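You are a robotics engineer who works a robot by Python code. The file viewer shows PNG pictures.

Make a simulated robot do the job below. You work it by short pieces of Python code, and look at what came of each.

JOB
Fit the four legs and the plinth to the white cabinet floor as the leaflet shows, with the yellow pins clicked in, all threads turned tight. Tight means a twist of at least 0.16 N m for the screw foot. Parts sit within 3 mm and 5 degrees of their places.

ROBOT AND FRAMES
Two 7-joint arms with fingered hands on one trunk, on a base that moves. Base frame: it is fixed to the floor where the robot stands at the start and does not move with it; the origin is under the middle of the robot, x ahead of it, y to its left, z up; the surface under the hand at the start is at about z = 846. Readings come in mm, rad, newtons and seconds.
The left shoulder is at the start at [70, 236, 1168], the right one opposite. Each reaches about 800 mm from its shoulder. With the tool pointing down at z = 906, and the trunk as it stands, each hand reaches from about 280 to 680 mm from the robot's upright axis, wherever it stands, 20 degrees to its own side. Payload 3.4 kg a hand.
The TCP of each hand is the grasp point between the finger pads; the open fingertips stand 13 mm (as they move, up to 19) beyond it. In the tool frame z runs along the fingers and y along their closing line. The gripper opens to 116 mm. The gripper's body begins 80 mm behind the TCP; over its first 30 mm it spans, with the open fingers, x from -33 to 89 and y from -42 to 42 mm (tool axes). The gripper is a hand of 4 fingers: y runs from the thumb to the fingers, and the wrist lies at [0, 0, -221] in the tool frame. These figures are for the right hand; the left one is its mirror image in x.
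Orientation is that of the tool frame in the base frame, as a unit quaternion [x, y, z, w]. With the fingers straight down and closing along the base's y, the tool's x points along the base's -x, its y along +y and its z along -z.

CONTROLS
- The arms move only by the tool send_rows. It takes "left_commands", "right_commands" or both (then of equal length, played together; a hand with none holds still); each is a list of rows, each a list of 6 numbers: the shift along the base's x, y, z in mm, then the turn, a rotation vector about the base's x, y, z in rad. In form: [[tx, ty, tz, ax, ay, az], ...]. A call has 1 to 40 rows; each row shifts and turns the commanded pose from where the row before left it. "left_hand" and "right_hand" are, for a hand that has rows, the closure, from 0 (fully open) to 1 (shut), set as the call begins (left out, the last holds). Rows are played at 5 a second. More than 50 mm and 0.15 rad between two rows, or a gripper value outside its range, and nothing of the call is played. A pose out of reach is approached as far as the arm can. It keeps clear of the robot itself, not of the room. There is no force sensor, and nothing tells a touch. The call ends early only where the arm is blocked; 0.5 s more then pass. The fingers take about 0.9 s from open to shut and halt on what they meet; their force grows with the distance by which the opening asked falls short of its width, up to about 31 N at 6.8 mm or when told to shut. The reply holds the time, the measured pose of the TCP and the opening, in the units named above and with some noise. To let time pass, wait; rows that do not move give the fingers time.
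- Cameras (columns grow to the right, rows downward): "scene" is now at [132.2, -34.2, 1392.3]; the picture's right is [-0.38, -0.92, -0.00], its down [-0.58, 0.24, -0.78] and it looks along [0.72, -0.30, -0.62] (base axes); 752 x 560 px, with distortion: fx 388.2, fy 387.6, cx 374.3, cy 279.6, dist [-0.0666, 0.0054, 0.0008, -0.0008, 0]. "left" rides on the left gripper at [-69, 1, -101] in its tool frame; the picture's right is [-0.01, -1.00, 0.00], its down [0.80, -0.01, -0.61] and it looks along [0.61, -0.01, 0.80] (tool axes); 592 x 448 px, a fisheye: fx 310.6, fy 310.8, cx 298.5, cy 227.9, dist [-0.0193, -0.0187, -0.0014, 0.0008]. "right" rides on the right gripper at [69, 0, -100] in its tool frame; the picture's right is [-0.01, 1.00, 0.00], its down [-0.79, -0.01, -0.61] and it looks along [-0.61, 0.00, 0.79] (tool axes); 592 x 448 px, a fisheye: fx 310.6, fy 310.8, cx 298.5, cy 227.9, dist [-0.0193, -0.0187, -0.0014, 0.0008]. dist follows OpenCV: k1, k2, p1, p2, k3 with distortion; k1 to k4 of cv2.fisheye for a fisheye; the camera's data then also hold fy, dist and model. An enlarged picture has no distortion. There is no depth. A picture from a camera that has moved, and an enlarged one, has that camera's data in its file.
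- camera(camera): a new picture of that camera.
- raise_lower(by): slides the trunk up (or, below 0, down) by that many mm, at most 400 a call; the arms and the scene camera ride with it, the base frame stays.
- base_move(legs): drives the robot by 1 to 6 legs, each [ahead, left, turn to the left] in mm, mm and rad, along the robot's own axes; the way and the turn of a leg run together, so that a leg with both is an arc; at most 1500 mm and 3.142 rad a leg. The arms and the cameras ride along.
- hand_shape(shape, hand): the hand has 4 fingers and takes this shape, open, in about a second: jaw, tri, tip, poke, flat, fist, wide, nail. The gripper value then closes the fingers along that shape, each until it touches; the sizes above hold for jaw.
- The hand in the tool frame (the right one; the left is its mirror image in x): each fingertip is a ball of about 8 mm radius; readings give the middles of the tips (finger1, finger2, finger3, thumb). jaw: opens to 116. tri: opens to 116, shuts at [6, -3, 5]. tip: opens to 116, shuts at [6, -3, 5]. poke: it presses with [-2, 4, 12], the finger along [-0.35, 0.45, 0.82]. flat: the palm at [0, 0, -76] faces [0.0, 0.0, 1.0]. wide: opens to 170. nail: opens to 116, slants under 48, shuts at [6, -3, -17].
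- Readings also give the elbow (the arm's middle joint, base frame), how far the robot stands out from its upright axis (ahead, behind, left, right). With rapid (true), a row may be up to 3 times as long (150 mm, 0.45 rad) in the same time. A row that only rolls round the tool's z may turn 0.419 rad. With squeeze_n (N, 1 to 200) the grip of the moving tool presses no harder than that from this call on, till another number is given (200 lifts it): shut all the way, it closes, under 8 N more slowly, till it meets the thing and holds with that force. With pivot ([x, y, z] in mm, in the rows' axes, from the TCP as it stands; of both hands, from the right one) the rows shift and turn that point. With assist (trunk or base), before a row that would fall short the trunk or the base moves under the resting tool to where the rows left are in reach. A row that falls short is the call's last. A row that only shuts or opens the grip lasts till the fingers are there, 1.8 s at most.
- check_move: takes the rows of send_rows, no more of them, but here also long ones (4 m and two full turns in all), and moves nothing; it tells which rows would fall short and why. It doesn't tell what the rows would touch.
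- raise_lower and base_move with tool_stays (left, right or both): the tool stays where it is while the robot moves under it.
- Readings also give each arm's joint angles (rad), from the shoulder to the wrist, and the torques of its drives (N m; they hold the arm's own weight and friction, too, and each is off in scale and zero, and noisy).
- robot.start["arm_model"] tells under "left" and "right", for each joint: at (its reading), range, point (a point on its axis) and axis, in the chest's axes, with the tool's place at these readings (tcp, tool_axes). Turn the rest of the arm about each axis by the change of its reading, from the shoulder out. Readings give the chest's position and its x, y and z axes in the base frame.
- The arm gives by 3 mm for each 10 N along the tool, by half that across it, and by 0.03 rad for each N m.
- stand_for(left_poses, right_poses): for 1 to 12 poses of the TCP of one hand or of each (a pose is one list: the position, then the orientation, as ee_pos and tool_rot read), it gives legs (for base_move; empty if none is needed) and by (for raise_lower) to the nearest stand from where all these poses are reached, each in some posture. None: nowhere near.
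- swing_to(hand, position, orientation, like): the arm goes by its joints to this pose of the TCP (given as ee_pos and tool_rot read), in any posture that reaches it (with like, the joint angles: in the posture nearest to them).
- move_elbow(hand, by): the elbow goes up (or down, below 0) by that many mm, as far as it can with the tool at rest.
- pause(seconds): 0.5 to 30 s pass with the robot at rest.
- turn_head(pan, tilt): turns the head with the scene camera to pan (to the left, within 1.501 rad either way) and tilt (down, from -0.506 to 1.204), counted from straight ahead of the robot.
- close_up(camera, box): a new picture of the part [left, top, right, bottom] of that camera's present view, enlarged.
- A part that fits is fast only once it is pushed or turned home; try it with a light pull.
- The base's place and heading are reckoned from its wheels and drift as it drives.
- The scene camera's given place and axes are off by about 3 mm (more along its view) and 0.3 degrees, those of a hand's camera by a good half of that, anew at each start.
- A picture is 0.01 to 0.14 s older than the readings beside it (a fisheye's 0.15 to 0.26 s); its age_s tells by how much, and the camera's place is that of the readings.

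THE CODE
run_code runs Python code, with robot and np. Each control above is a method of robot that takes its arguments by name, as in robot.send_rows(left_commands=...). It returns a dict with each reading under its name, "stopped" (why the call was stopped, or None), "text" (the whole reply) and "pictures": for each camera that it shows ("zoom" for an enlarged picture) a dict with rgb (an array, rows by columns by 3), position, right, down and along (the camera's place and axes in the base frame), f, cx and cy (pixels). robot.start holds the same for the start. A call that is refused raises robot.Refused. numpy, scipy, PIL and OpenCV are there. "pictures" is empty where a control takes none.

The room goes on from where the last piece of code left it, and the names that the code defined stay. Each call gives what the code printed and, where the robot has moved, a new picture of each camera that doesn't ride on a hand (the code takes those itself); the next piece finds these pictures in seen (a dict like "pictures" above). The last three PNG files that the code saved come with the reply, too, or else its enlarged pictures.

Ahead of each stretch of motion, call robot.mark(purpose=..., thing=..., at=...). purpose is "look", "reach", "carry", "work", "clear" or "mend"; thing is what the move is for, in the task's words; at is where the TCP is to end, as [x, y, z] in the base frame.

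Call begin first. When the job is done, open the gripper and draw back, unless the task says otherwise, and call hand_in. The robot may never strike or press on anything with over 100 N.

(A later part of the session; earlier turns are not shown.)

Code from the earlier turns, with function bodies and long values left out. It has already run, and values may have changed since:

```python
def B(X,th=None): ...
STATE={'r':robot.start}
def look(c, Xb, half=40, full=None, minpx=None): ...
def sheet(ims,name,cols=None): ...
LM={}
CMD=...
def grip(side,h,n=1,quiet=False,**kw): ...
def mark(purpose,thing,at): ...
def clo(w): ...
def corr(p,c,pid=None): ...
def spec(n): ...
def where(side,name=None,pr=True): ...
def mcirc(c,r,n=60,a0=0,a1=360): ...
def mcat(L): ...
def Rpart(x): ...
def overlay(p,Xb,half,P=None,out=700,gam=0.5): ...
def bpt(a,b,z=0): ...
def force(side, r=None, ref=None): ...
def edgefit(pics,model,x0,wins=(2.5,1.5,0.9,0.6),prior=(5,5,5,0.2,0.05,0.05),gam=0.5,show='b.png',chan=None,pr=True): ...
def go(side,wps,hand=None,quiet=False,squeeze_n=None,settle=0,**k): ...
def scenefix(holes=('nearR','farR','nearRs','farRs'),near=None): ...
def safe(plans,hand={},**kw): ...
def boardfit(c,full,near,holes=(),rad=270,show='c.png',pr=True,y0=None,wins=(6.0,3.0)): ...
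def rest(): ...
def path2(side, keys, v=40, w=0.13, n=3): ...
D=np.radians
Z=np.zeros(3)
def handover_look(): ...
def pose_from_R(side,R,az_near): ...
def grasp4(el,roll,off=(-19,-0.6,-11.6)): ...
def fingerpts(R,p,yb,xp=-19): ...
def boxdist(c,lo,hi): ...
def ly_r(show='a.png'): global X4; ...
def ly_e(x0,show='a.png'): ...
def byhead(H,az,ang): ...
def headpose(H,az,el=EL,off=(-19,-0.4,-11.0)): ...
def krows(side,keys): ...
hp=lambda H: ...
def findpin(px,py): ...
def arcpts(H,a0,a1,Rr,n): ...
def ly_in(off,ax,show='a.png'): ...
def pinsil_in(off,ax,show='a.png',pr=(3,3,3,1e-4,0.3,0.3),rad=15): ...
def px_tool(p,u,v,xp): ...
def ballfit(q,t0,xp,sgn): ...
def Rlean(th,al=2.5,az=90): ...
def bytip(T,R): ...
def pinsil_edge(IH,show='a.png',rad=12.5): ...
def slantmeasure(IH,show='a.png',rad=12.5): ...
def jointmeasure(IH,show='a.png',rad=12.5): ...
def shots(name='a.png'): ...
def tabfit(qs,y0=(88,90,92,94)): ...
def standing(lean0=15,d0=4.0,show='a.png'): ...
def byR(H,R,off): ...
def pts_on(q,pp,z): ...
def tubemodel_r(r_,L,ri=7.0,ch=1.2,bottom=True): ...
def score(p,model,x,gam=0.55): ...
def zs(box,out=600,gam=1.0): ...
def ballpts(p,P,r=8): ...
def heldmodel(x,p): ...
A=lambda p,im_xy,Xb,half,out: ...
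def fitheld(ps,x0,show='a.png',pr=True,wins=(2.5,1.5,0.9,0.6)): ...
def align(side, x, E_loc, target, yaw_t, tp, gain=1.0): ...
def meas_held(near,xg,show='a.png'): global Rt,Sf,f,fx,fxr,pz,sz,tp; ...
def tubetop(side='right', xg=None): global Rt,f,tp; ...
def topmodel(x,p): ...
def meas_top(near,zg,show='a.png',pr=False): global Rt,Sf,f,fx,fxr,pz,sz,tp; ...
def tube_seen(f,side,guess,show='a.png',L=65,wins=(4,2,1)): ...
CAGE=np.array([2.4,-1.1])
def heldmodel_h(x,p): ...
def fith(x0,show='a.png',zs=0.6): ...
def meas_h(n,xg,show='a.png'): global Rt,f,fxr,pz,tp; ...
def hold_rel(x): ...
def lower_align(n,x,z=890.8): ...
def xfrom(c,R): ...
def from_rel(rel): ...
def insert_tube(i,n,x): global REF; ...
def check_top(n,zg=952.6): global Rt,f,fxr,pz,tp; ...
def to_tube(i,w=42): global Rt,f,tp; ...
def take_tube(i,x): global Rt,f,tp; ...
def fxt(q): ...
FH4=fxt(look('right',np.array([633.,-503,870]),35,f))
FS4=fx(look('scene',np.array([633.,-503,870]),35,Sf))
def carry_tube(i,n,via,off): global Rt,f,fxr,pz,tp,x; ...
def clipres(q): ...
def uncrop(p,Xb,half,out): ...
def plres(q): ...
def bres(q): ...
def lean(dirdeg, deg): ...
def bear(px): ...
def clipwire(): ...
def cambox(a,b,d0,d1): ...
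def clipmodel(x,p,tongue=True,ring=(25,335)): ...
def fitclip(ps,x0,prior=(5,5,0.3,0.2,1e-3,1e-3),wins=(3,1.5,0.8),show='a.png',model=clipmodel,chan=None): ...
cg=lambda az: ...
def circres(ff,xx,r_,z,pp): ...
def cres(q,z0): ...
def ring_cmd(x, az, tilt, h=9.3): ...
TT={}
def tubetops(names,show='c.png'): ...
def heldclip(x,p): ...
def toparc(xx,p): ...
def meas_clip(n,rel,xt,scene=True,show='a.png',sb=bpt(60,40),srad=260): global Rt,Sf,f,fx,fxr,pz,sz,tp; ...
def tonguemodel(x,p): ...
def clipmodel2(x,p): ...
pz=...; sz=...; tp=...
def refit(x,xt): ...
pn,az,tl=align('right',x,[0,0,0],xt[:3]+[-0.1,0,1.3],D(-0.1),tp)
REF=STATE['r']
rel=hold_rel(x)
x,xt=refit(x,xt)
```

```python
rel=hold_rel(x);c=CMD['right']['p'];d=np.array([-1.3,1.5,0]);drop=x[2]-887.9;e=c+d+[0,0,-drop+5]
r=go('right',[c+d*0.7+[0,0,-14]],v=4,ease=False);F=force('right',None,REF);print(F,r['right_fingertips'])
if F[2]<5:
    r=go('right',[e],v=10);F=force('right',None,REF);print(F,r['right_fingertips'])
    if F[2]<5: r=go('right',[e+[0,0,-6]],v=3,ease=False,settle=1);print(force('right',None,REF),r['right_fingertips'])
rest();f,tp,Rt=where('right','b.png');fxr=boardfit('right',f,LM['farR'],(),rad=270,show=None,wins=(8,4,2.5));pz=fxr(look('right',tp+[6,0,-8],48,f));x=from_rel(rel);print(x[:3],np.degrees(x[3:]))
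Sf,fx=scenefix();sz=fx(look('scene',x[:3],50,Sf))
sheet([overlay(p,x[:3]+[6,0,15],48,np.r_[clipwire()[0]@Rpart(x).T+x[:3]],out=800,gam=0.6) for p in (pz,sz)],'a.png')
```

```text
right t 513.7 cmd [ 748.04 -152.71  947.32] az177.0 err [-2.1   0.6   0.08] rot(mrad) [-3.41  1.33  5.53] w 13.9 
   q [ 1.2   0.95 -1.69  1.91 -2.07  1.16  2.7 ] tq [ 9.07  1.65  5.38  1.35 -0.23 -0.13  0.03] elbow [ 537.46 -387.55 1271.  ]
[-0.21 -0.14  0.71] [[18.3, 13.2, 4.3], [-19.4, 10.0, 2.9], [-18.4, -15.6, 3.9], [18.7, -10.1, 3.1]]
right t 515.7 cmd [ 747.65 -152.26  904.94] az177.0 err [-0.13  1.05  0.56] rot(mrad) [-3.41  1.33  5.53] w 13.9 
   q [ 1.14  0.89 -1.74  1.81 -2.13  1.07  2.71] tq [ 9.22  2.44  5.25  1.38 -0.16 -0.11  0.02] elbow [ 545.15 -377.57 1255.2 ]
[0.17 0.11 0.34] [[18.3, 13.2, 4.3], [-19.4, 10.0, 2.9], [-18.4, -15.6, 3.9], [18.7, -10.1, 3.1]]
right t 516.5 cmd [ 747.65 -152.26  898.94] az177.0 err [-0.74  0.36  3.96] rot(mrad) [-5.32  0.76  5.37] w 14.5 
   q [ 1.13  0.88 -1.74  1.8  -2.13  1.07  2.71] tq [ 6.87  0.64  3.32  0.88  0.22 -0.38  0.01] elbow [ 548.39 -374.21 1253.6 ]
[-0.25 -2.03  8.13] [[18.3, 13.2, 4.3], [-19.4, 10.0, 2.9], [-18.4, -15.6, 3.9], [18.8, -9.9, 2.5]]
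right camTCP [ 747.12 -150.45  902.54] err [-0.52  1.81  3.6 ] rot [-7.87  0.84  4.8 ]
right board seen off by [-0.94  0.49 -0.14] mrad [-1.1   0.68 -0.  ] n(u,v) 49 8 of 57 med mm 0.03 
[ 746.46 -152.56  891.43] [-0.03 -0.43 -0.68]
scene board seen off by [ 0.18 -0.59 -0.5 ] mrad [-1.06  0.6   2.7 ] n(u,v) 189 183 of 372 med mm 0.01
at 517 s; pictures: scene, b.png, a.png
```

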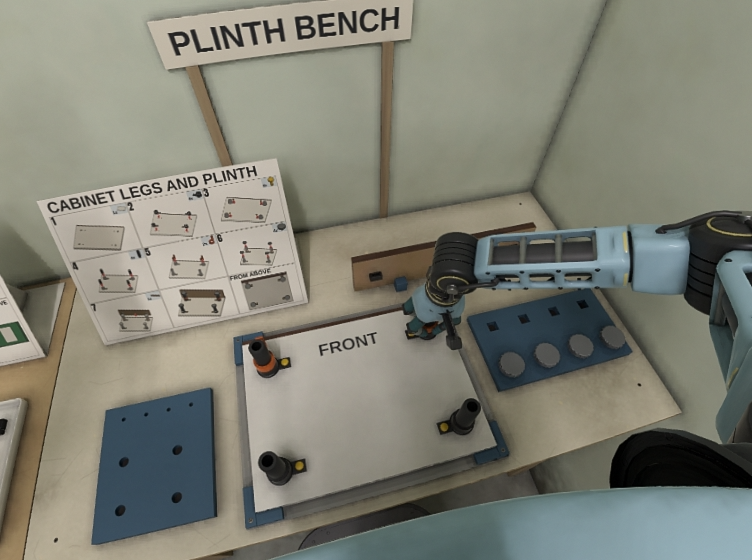

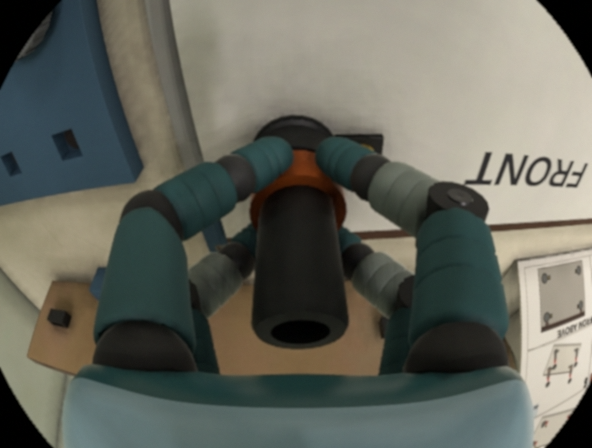

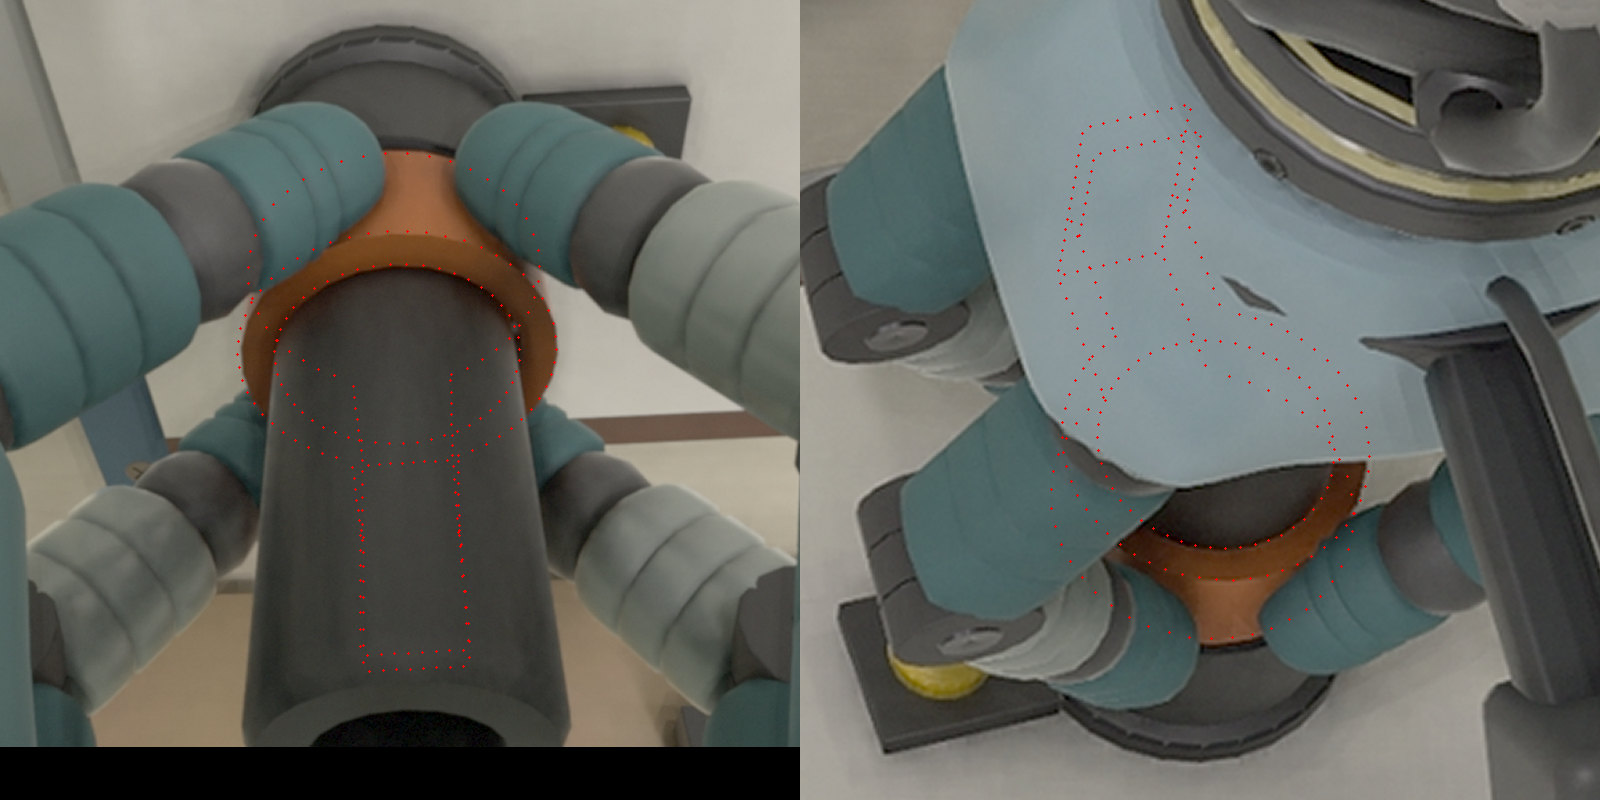

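```python
c=CMD['right']['p'];mark('clear','second orange clip',c+[0,0,90])
go('right',[c+[0,0,3]],n=1,ease=False,quiet=True)
grip('right',clo(40),3,quiet=True)
c=CMD['right']['p'];t0=CMD['right']['tilt'];a0=CMD['right']['az']
pl=path2('right',[(c+[0,0,35],a0,t0*0.8),(c+[0,0,75],a0+D(12),t0*0.3),(np.array([748,-165,1000.]),D(255),Z),(np.array([750,-185,1000.]),D(290),Z)],v=30,w=0.147)
print(len(pl[0]));safe({'right':pl});rest();f,tp,Rt=where('right','b.png')
fxr=boardfit('right',f,LM['farR'],(),rad=270,show=None,wins=(8,4,2.5));x=np.r_[LM['farR'][:2],888,0,0,0];pz=fxr(look('right',x[:3]+[12,0,15],45,f))
Sf,fx=scenefix();sz=fx(look('scene',x[:3],50,Sf))
sheet([overlay(p,x[:3]+[10,0,20],45,np.r_[clipwire()[0]@Rpart(x).T+x[:3]],out=800,gam=0.6) for p in (pz,sz)],'a.png')
```

```text
20
right t 523.8 cmd [ 750. -185. 1000.] az290.0 err [-1.31  0.7   0.6 ] rot(mrad) [-2.49 -1.33 -0.86] w 41.3 
   q [ 1.39  0.99 -1.72  1.85 -1.76  1.31  0.55] tq [10.5   1.59  5.68  0.57 -0.16 -0.08 -0.03] elbow [ 542.89 -395.47 1306.5 ]
right camTCP [ 748.61 -181.15 1000.31] err [-1.39  3.85  0.31] rot [ 0.73 -0.88 -1.8 ]
right board seen off by [ 0.87  0.98 -0.56] mrad [-3.83 -0.11 -0.02] n(u,v) 39 130 of 169 med mm 0.02 
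scene board seen off by [ 0.18 -0.58 -0.46] mrad [-1.24 -0.01  2.57] n(u,v) 207 226 of 433 med mm 0.01
at 524 s; pictures: scene, b.png, a.png
```

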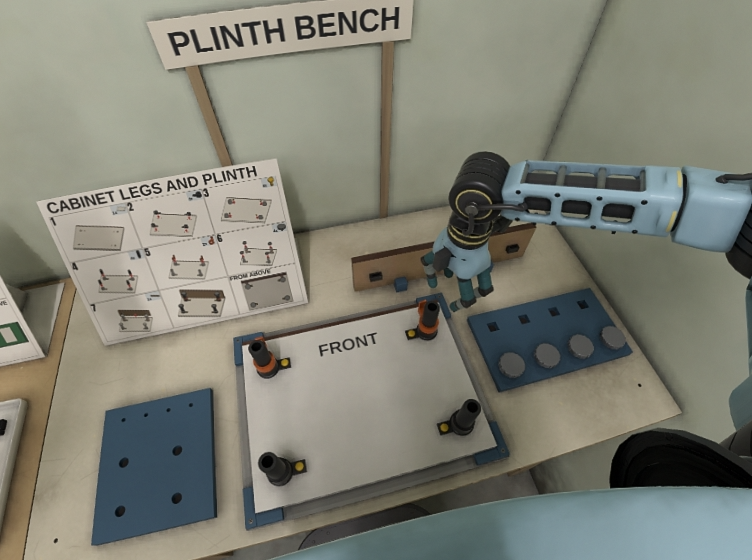

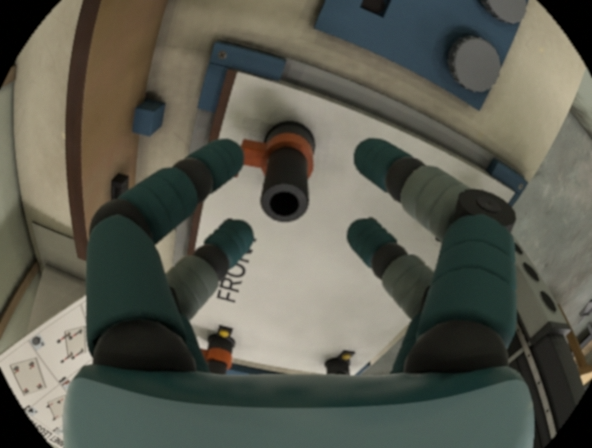

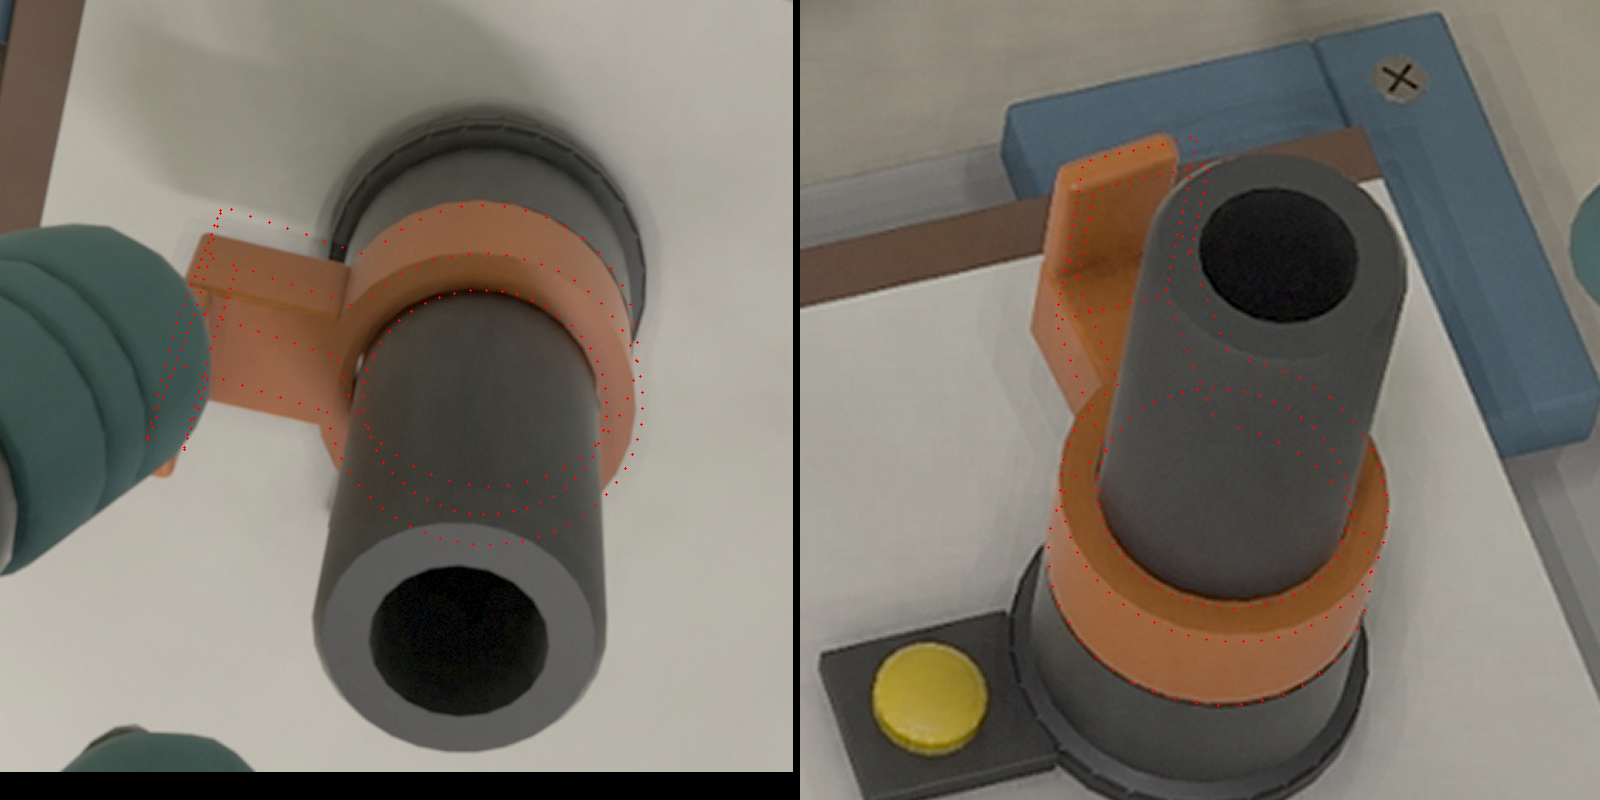

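```python
F4=np.array([633.4,-503.9,869.4]);F1=F4+[1,210,0]
h1=fxr(look('right',F1,35,f));s1=fx(look('scene',F1,35,Sf))
sheet([overlay(p,c,35,mcirc(c,22,40)[0],out=700,gam=0.6) for p,c in ((FH4,F4),(FS4,F4),(h1,F1),(s1,F1))],'a.png',2)
```

```text
at 524 s; pictures: a.png
```

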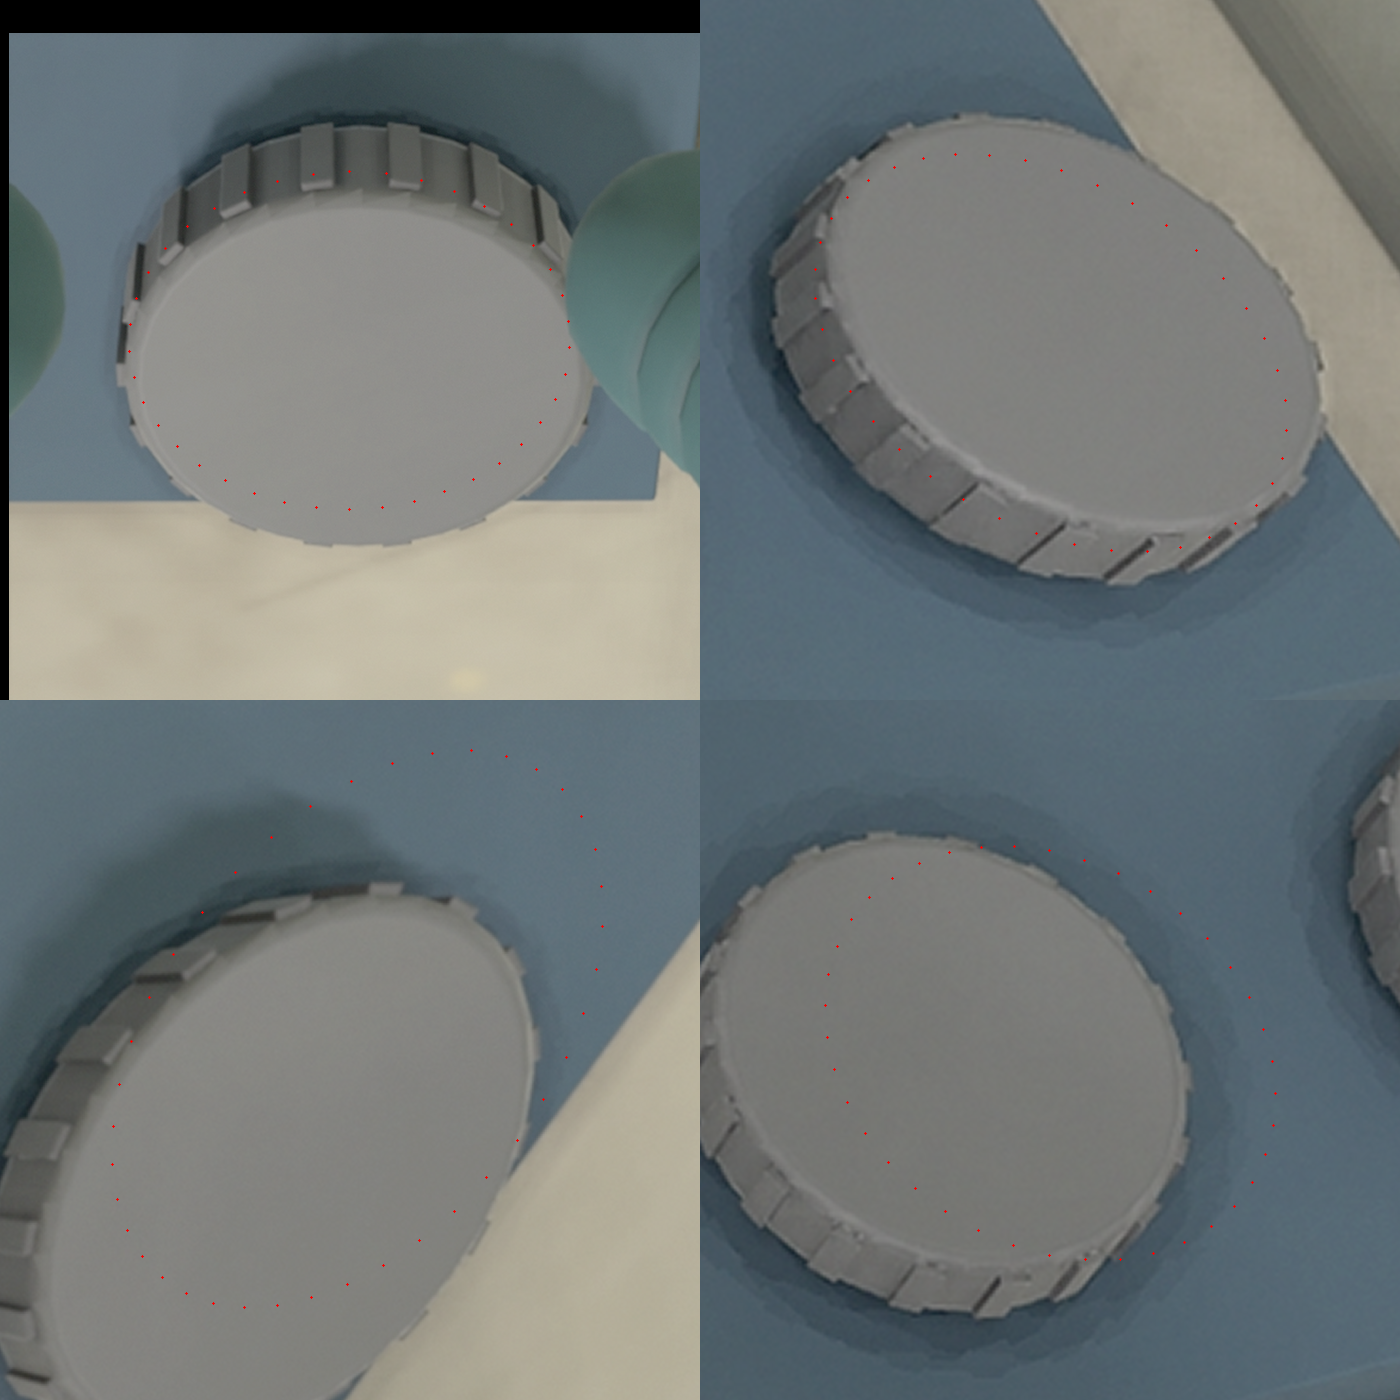

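```python
FR,FT=23.0,12.0
def footmodel(x,p):
    v=Rpart(x).T@(B(p['position'])-x[:3]);az=np.degrees(np.arctan2(v[1],v[0]))
    return mcat([mcirc((0,0,-1.0),FR,50,az+100,az+260),mcirc((0,0,-FT),FR,40,az-70,az+70)])
best=[]
for FR in (22.6,23.0,23.4):
  for FT in (10,11,12,13,14):
    a=edgefit([FH4,FS4],footmodel,[633,-504.5,873,0,0,0],prior=(5,5,5,1e-4,1e-4,1e-4),wins=(4,2,1.2),show=None,pr=False)
    b=edgefit([h1,s1],footmodel,[635,-280,873,0,0,0],prior=(5,5,5,1e-4,1e-4,1e-4),wins=(5,2.5,1.2),show=None,pr=False)
    best.append((sum(score(p,footmodel,xx) for p,xx in((FH4,a),(FS4,a),(h1,b),(s1,b))),FR,FT,a,b))
best.sort(key=lambda t:-t[0])
for t in best[:4]: print(round(t[0],1),t[1],t[2],t[3][:3],t[4][:3])
_,FR,FT,a,b=best[0]
sheet([overlay(p,c[:3],35,footmodel(c,p)[0]+c[:3],out=600,gam=0.6) for p,c in ((FH4,a),(FS4,a),(h1,b),(s1,b))],'a.png',2)
```

```text
38.8 23.0 12 [ 633.94 -504.45  875.37] [ 635.44 -281.53  875.72]
38.4 23.4 11 [ 633.83 -504.39  874.92] [ 635.39 -281.61  875.08]
37.9 22.6 13 [ 633.98 -504.44  875.83] [ 635.54 -281.56  876.16]
37.8 23.4 10 [ 633.94 -504.35  874.51] [ 635.5  -281.55  874.81]
at 524 s; pictures: a.png
```

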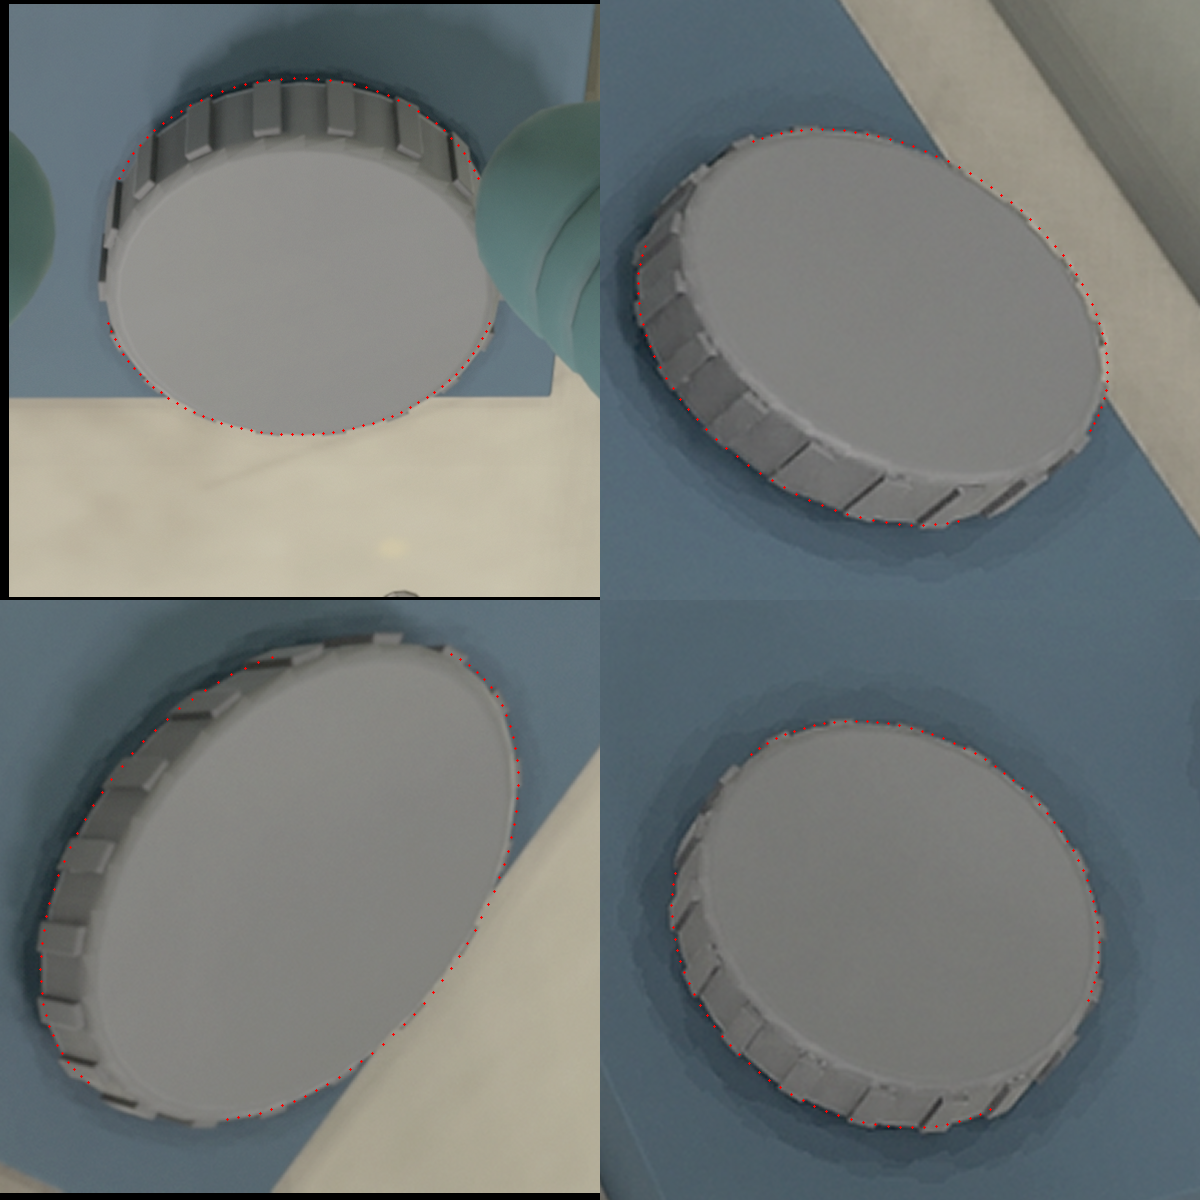

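```python
FOOT={i:np.r_[635.4-0.5*(i-1),-281.5-74.3*(i-1),875.5,0,0,0] for i in (1,2,3,4)}
def footmodel_h(x,p,part=None):
    v=Rpart(x).T@(B(p['position'])-x[:3]);az=np.degrees(np.arctan2(v[1],v[0]))
    return mcat([mcirc((0,0,-1.0),FR,50,az+95,az+265),mcirc((0,0,-FT),FR,40,az-65,az+65)])
def see_foot(x0,prior=(5,5,2,1e-4,1e-3,1e-3),wins=(4,2,1.2,0.8),model=footmodel_h,show='a.png'):
    global f,tp,Rt,pz
    f,tp,Rt=where('right');pz=corr(look('right',x0[:3]+[0,0,-5],40,f),'right')
    x=edgefit([pz],model,x0,prior=prior,wins=wins,show=None)
    sheet([overlay(pz,x[:3]+[0,0,-5],38,model(x,pz)[0]@Rpart(x).T+x[:3],out=750,gam=0.6)],show);print('head middle in tool',Rt.T@(x[:3]+Rpart(x)@[0,0,-6]-tp));return x
F_=FOOT[1][:3];mark('reach','screw foot 1',F_+[0,0,-1])
pl=path2('right',[(np.array([700,-255,990.]),D(385),Z),(np.r_[F_[:2],935],D(448),Z),(np.r_[F_[:2],902],D(450),Z)],v=30,w=0.147)
print(len(pl[0]));safe({'right':pl},{'right':clo(50)});rest();x=see_foot(FOOT[1]+[0,2,-1,0,0,0])
```

```text
27
right t 530.7 cmd [ 635.4 -281.5  902. ] az450.0 err [-2.47  0.54  0.1 ] rot(mrad) [-3.57  1.81  1.92] w 50.6 
   q [ 1.28  1.36 -2.    2.04 -2.01  0.98 -2.31] tq [ 6.55  1.9   4.55  0.91 -0.01  0.02 -0.04] elbow [ 444.95 -444.87 1299.4 ]
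right camTCP [ 635.23 -280.25  902.25] err [-0.17  1.25  0.25] rot [-3.98  1.05  2.75]
pose [ 636.08 -279.37  874.52] yaw -0.00 tilt 0.00 0.00 deg med [0.04]
head middle in tool [ 1.01  0.88 33.73]
at 531 s; pictures: scene, a.png
```

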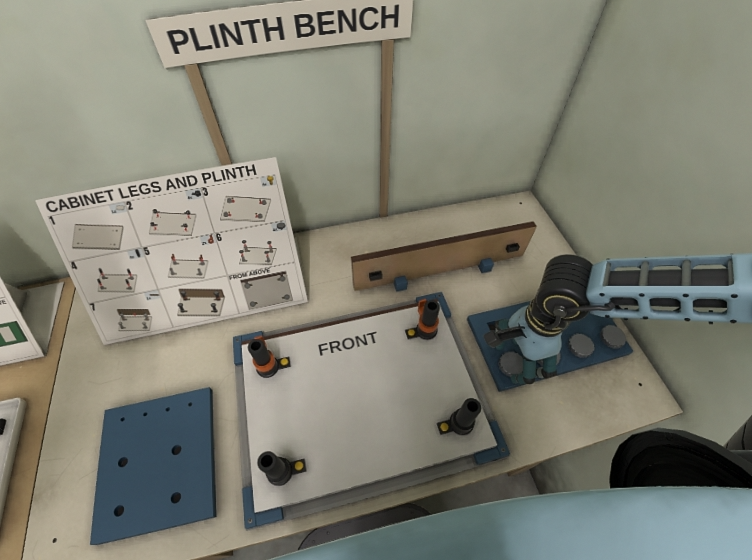

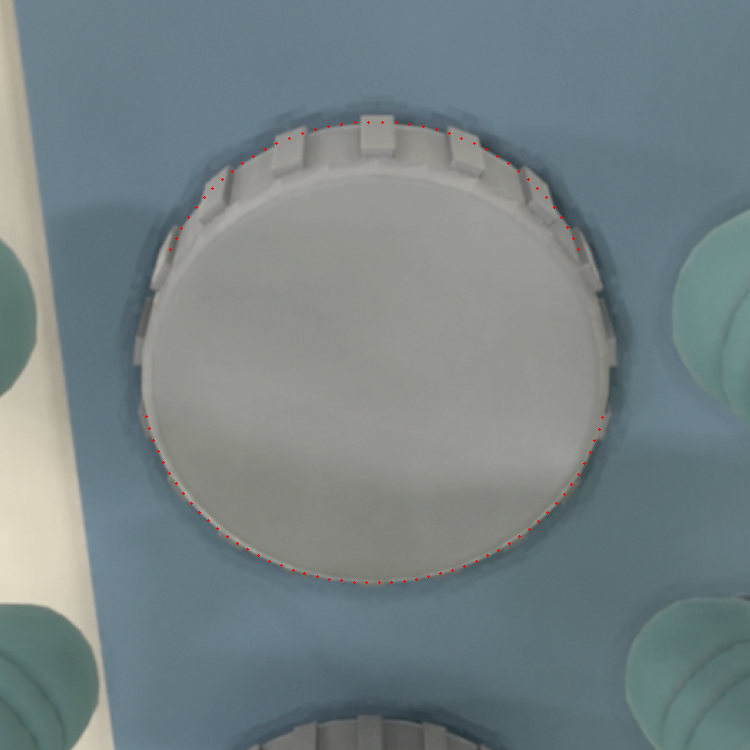

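```python
def foot_cmd(x,zt=4.3):
    return CMD['right']['p']+Rt@(Rt.T@(x[:3]+Rpart(x)@[0,0,-6]-tp)-[CAGE[0],CAGE[1],zt])
def footmodel_held(x,p):
    v=Rpart(x).T@(B(p['position'])-x[:3]);az=np.degrees(np.arctan2(v[1],v[0]))
    return mcat([mcirc((0,0,-1.0),FR,20,az+155,az+205),mcirc((0,0,-1.0),FR,8,az+92,az+108),mcirc((0,0,-1.0),FR,8,az+252,az+268),mcirc((0,0,-FT),FR,20,az-25,az+25),mcirc((0,0,0),FR-1.1,30,az-30,az+30)])
g=foot_cmd(x);print(g);REF=STATE['r']
go('right',[np.r_[g[:2],888],g],v=12,blend=5);rest();x=see_foot(x,show='c.png')
d=foot_cmd(x)-CMD['right']['p'];print(d)
if np.abs(d).max()<2.5:
    r=go('right',[CMD['right']['p']+d],n=1,ease=False,settle=5,hand=1.0,squeeze_n=8);print(r['right_fingertips'],force('right',None,REF))
    x=see_foot(x,model=footmodel_held,prior=(5,5,1,1e-4,0.03,0.03),wins=(2,1.2,0.8))
```

```text
[ 637.35 -283.    872.57]
right t 532.5 cmd [ 637.35 -283.    872.57] az450.0 err [-0.75  1.76 -1.47] rot(mrad) [-5.35  2.72  1.92] w 50.6 
   q [ 1.23  1.28 -2.04  1.94 -2.04  0.9  -2.29] tq [ 5.97  3.25  4.05  1.38 -0.12 -0.09  0.02] elbow [ 462.67 -434.37 1294.5 ]
right camTCP [ 636.47 -280.7   870.8 ] err [-0.89  2.3  -1.77] rot [-3.19 -0.18  2.29]
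pose [ 635.48 -278.73  873.62] yaw -0.00 tilt 0.01 0.00 deg med [0.06]
head middle in tool [ 1.98 -0.98  3.17]
[ 0.12 -0.41  1.13]
right t 534.7 cmd [ 637.47 -283.41  873.7 ] az450.0 err [-1.23 -0.21 -0.6 ] rot(mrad) [-3.57  1.81  1.92] w 31.1 
   q [ 1.23  1.28 -2.03  1.94 -2.04  0.9  -2.29] tq [ 6.43  2.86  4.11  1.28 -0.06 -0.04  0.  ] elbow [ 463.83 -436.62 1297.8 ]
[[18.6, 23.4, 4.1], [-19.4, 20.6, 4.2], [-19.0, -21.7, 3.4], [19.6, -22.8, 4.3]] [ 0.07  0.15 -1.02]
right camTCP [ 636.5  -282.09  873.3 ] err [-0.97  1.32 -0.4 ] rot [-4.7   0.47  3.36]
pose [ 635.67 -278.98  875.15] yaw 0.00 tilt -2.71 -0.17 deg med [0.12]
head middle in tool [ 2.85 -0.8   4.13]
at 535 s; pictures: scene, c.png, a.png
```

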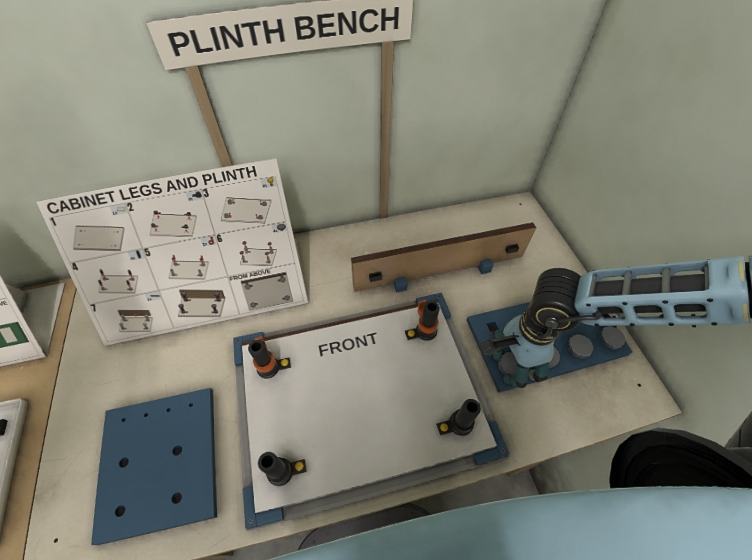

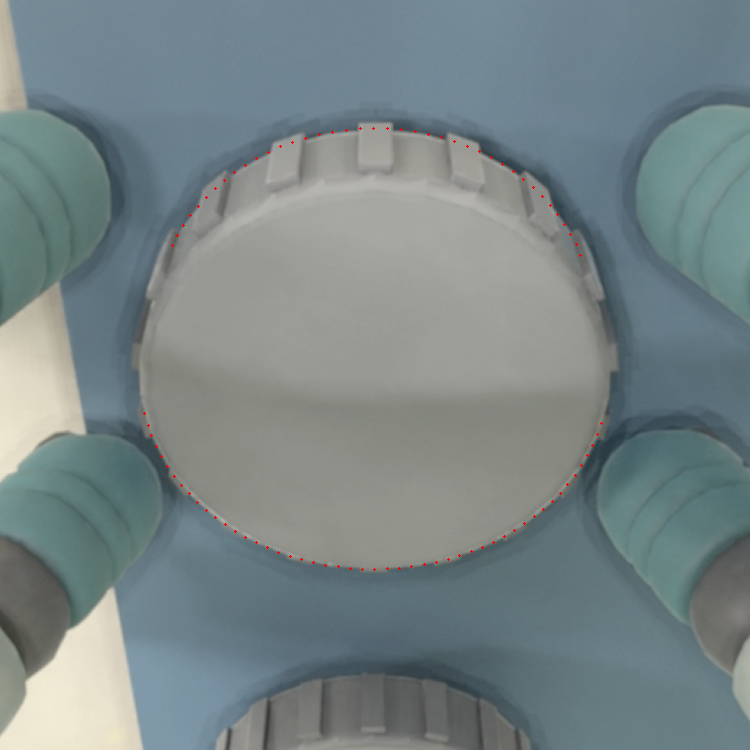

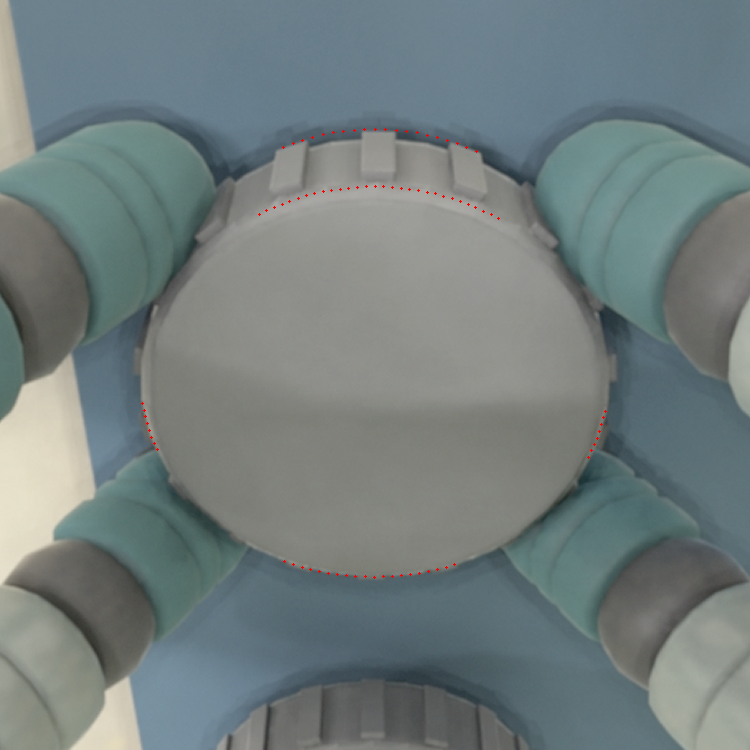

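```python
Sf,fx=scenefix()
def tubetops(names,show='c.png',z=953.2):
    ims=[]
    for n in names:
        c=np.r_[LM[n][:2],z];p=fx(look('scene',c+[0,0,-30],50,Sf))
        m=lambda xx,p:mcirc((0,0,0),8.3,50)
        xx=edgefit([p],m,[*c,0,0,0],prior=(3,3,0.01,1e-4,1e-4,1e-4),wins=(2.5,1.2,0.7),show=None,gam=0.45,pr=False);TT[n]=xx;print(n,xx[:3],xx[:2]-LM[n][:2])
        ims.append(overlay(p,c+[0,0,-25],50,m(xx,p)[0]+xx[:3],out=450,gam=0.5))
    sheet(ims,show)
tubetops(['farL','farR','nearL','nearR'])
n='farR';c=CMD['right']['p'];tg=np.r_[TT[n][:2]+[1.5,-1.5],990];mark('carry','screw foot 1',[*tg[:2],978])
pl=path2('right',[(c+[0,0,12],D(450),Z),(c+[0,0,40],D(450),Z),(np.array([670,-245,995.]),D(462),Z),(tg+[-6,-8,14],D(483),Z),(tg,D(485),Z)],v=30,w=0.147)
safe({'right':pl});rest();f,tp,Rt=where('right','b.png');print(STATE['r']['right_fingertips'])
fxr=boardfit('right',f,LM[n],(),rad=270,show=None,wins=(8,4,2.5));x0=np.r_[tp+Rt@[2.4,-0.9,-1.9]-fxr.y[:3],0,0,0]
pz=fxr(look('right',x0[:3]+[0,0,-15],48,f));Sf,fx=scenefix();sz=fx(look('scene',x0[:3],50,Sf))
sheet([overlay(p,x0[:3]+[0,0,-20],45,np.r_[footmodel(x0,p)[0]+x0[:3],mcirc(TT[n][:3],13.7,40)[0]],out=800,gam=0.6) for p in (pz,sz)],'a.png')
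```

```text
scene board seen off by [ 0.17 -0.6  -0.32] mrad [-1.31 -0.2   2.66] n(u,v) 207 230 of 437 med mm 0.01 
farL [747.3  157.34 953.2 ] [-0.04  0.29]
farR [ 746.81 -153.28  953.2 ] [ 0.83 -0.33]
nearL [561.86 158.22 953.2 ] [-0.49  0.36]
nearR [ 561.17 -152.78  953.2 ] [ 0.19 -0.65]
right t 538.7 cmd [ 748.31 -154.78  990.  ] az485.0 err [-0.27 -0.87  0.5 ] rot(mrad) [-0.33 -1.97 -1.5 ] w 30.0 
   q [ 1.47  0.89 -1.85  1.84 -1.74  1.24 -2.77] tq [11.15  1.31  5.91  0.18  0.03  0.01 -0.03] elbow [ 560.06 -377.45 1316.5 ]
right camTCP [ 749.09 -153.85  991.15] err [0.78 0.93 1.15] rot [ 0.5  -2.64 -1.82]
[[18.9, 22.1, 4.0], [-19.4, 20.6, 4.2], [-19.2, -21.0, 3.9], [19.6, -21.6, 4.3]]
right board seen off by [ 0.69  1.82 -0.06] mrad [-2.32  0.33 -0.34] n(u,v) 51 71 of 125 med mm 0.01 
scene board seen off by [ 0.13 -0.59 -0.39] mrad [-1.34 -0.39  2.3 ] n(u,v) 201 216 of 417 med mm 0.01
at 539 s; pictures: scene, c.png, b.png, a.png
```

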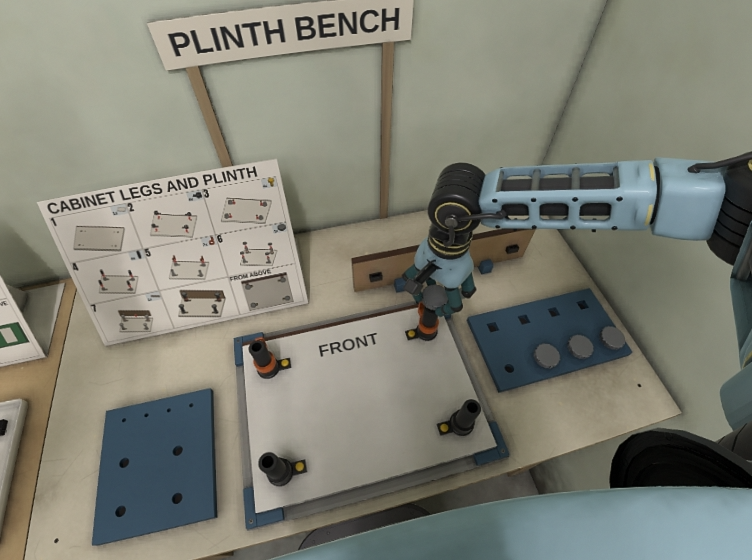

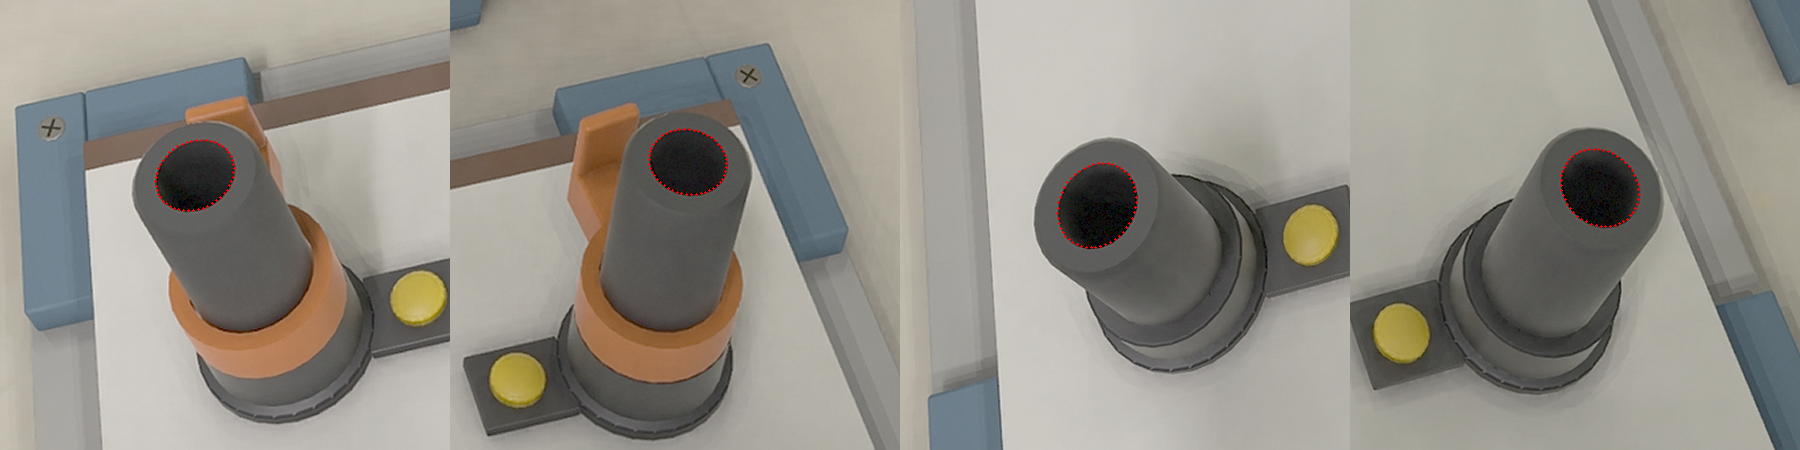

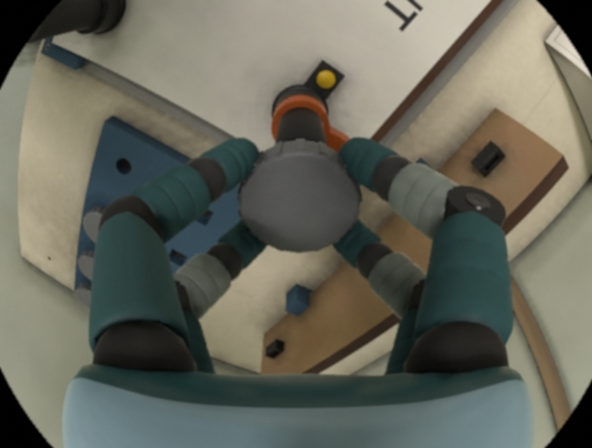

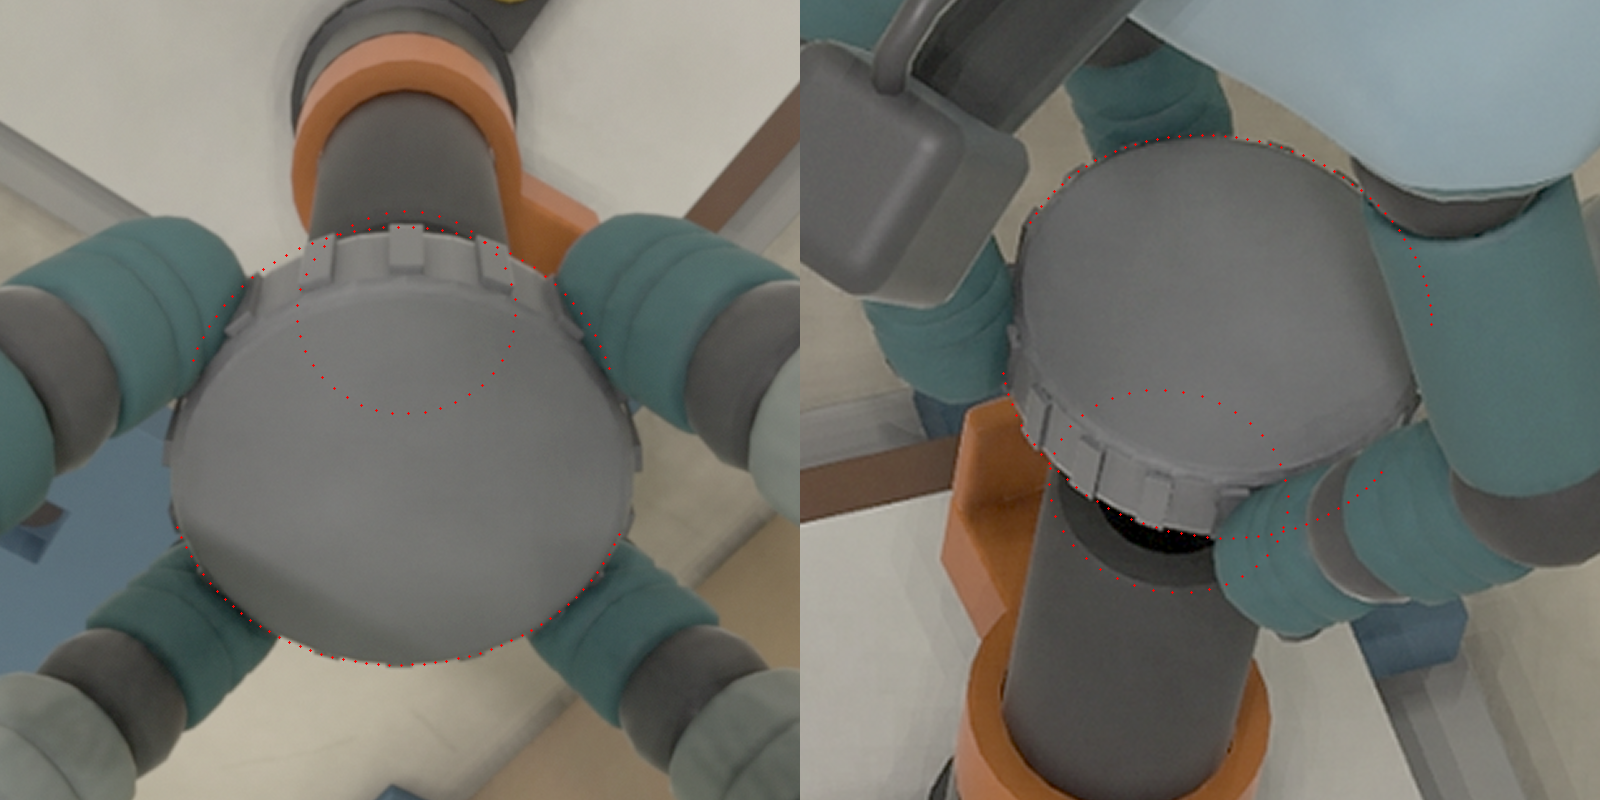

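```python
def footmodel_held(x,p):
    v=Rpart(x).T@(B(p['position'])-x[:3]);az=np.degrees(np.arctan2(v[1],v[0]))
    if v[2]>300: return mcat([mcirc((0,0,-1.0),FR,40,az+130,az+265),mcirc((0,0,-FT),FR,20,az-70,az+10)])
    return mcat([mcirc((0,0,-1.0),FR,24,az+150,az+210),mcirc((0,0,-1.0),FR,10,az+88,az+112),mcirc((0,0,-1.0),FR,10,az+248,az+272),mcirc((0,0,-FT),FR,24,az-28,az+28)])
def fitfoot(ps,x0,show='a.png',prior=(5,5,2,1e-4,1e-3,1e-3),wins=(2,1.2,0.8,0.6)):
    x=edgefit(ps,footmodel_held,x0,prior=prior,wins=wins,show=None)
    if show: sheet([overlay(p,x[:3]+[0,0,-10],36,footmodel_held(x,p)[0]@Rpart(x).T+x[:3],out=800,gam=0.6) for p in ps],show)
    print('middle in tool',Rt.T@(x[:3]+[0,0,-6]+fxr.y[:3]-tp));return x
xa=fitfoot([pz],x0,None);x=fitfoot([pz,sz],x0);xb=fitfoot([pz,sz],x,None,prior=(5,5,2,1e-4,0.1,0.1));print(TT[n][:3])
```

```text
pose [ 746.17 -153.6   993.58] yaw 0.00 tilt 0.00 0.00 deg med [0.1]
middle in tool [ 2.98 -0.65  3.61]
pose [ 746.62 -154.57  992.5 ] yaw 0.00 tilt 0.00 0.00 deg med [0.14, 0.22]
middle in tool [ 1.93 -0.84  4.7 ]
pose [ 746.81 -154.38  992.83] yaw -0.00 tilt -0.21 1.86 deg med [0.1, 0.22]
middle in tool [ 1.97 -0.58  4.37]
[ 746.81 -153.28  953.2 ]
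at 539 s; pictures: a.png
```

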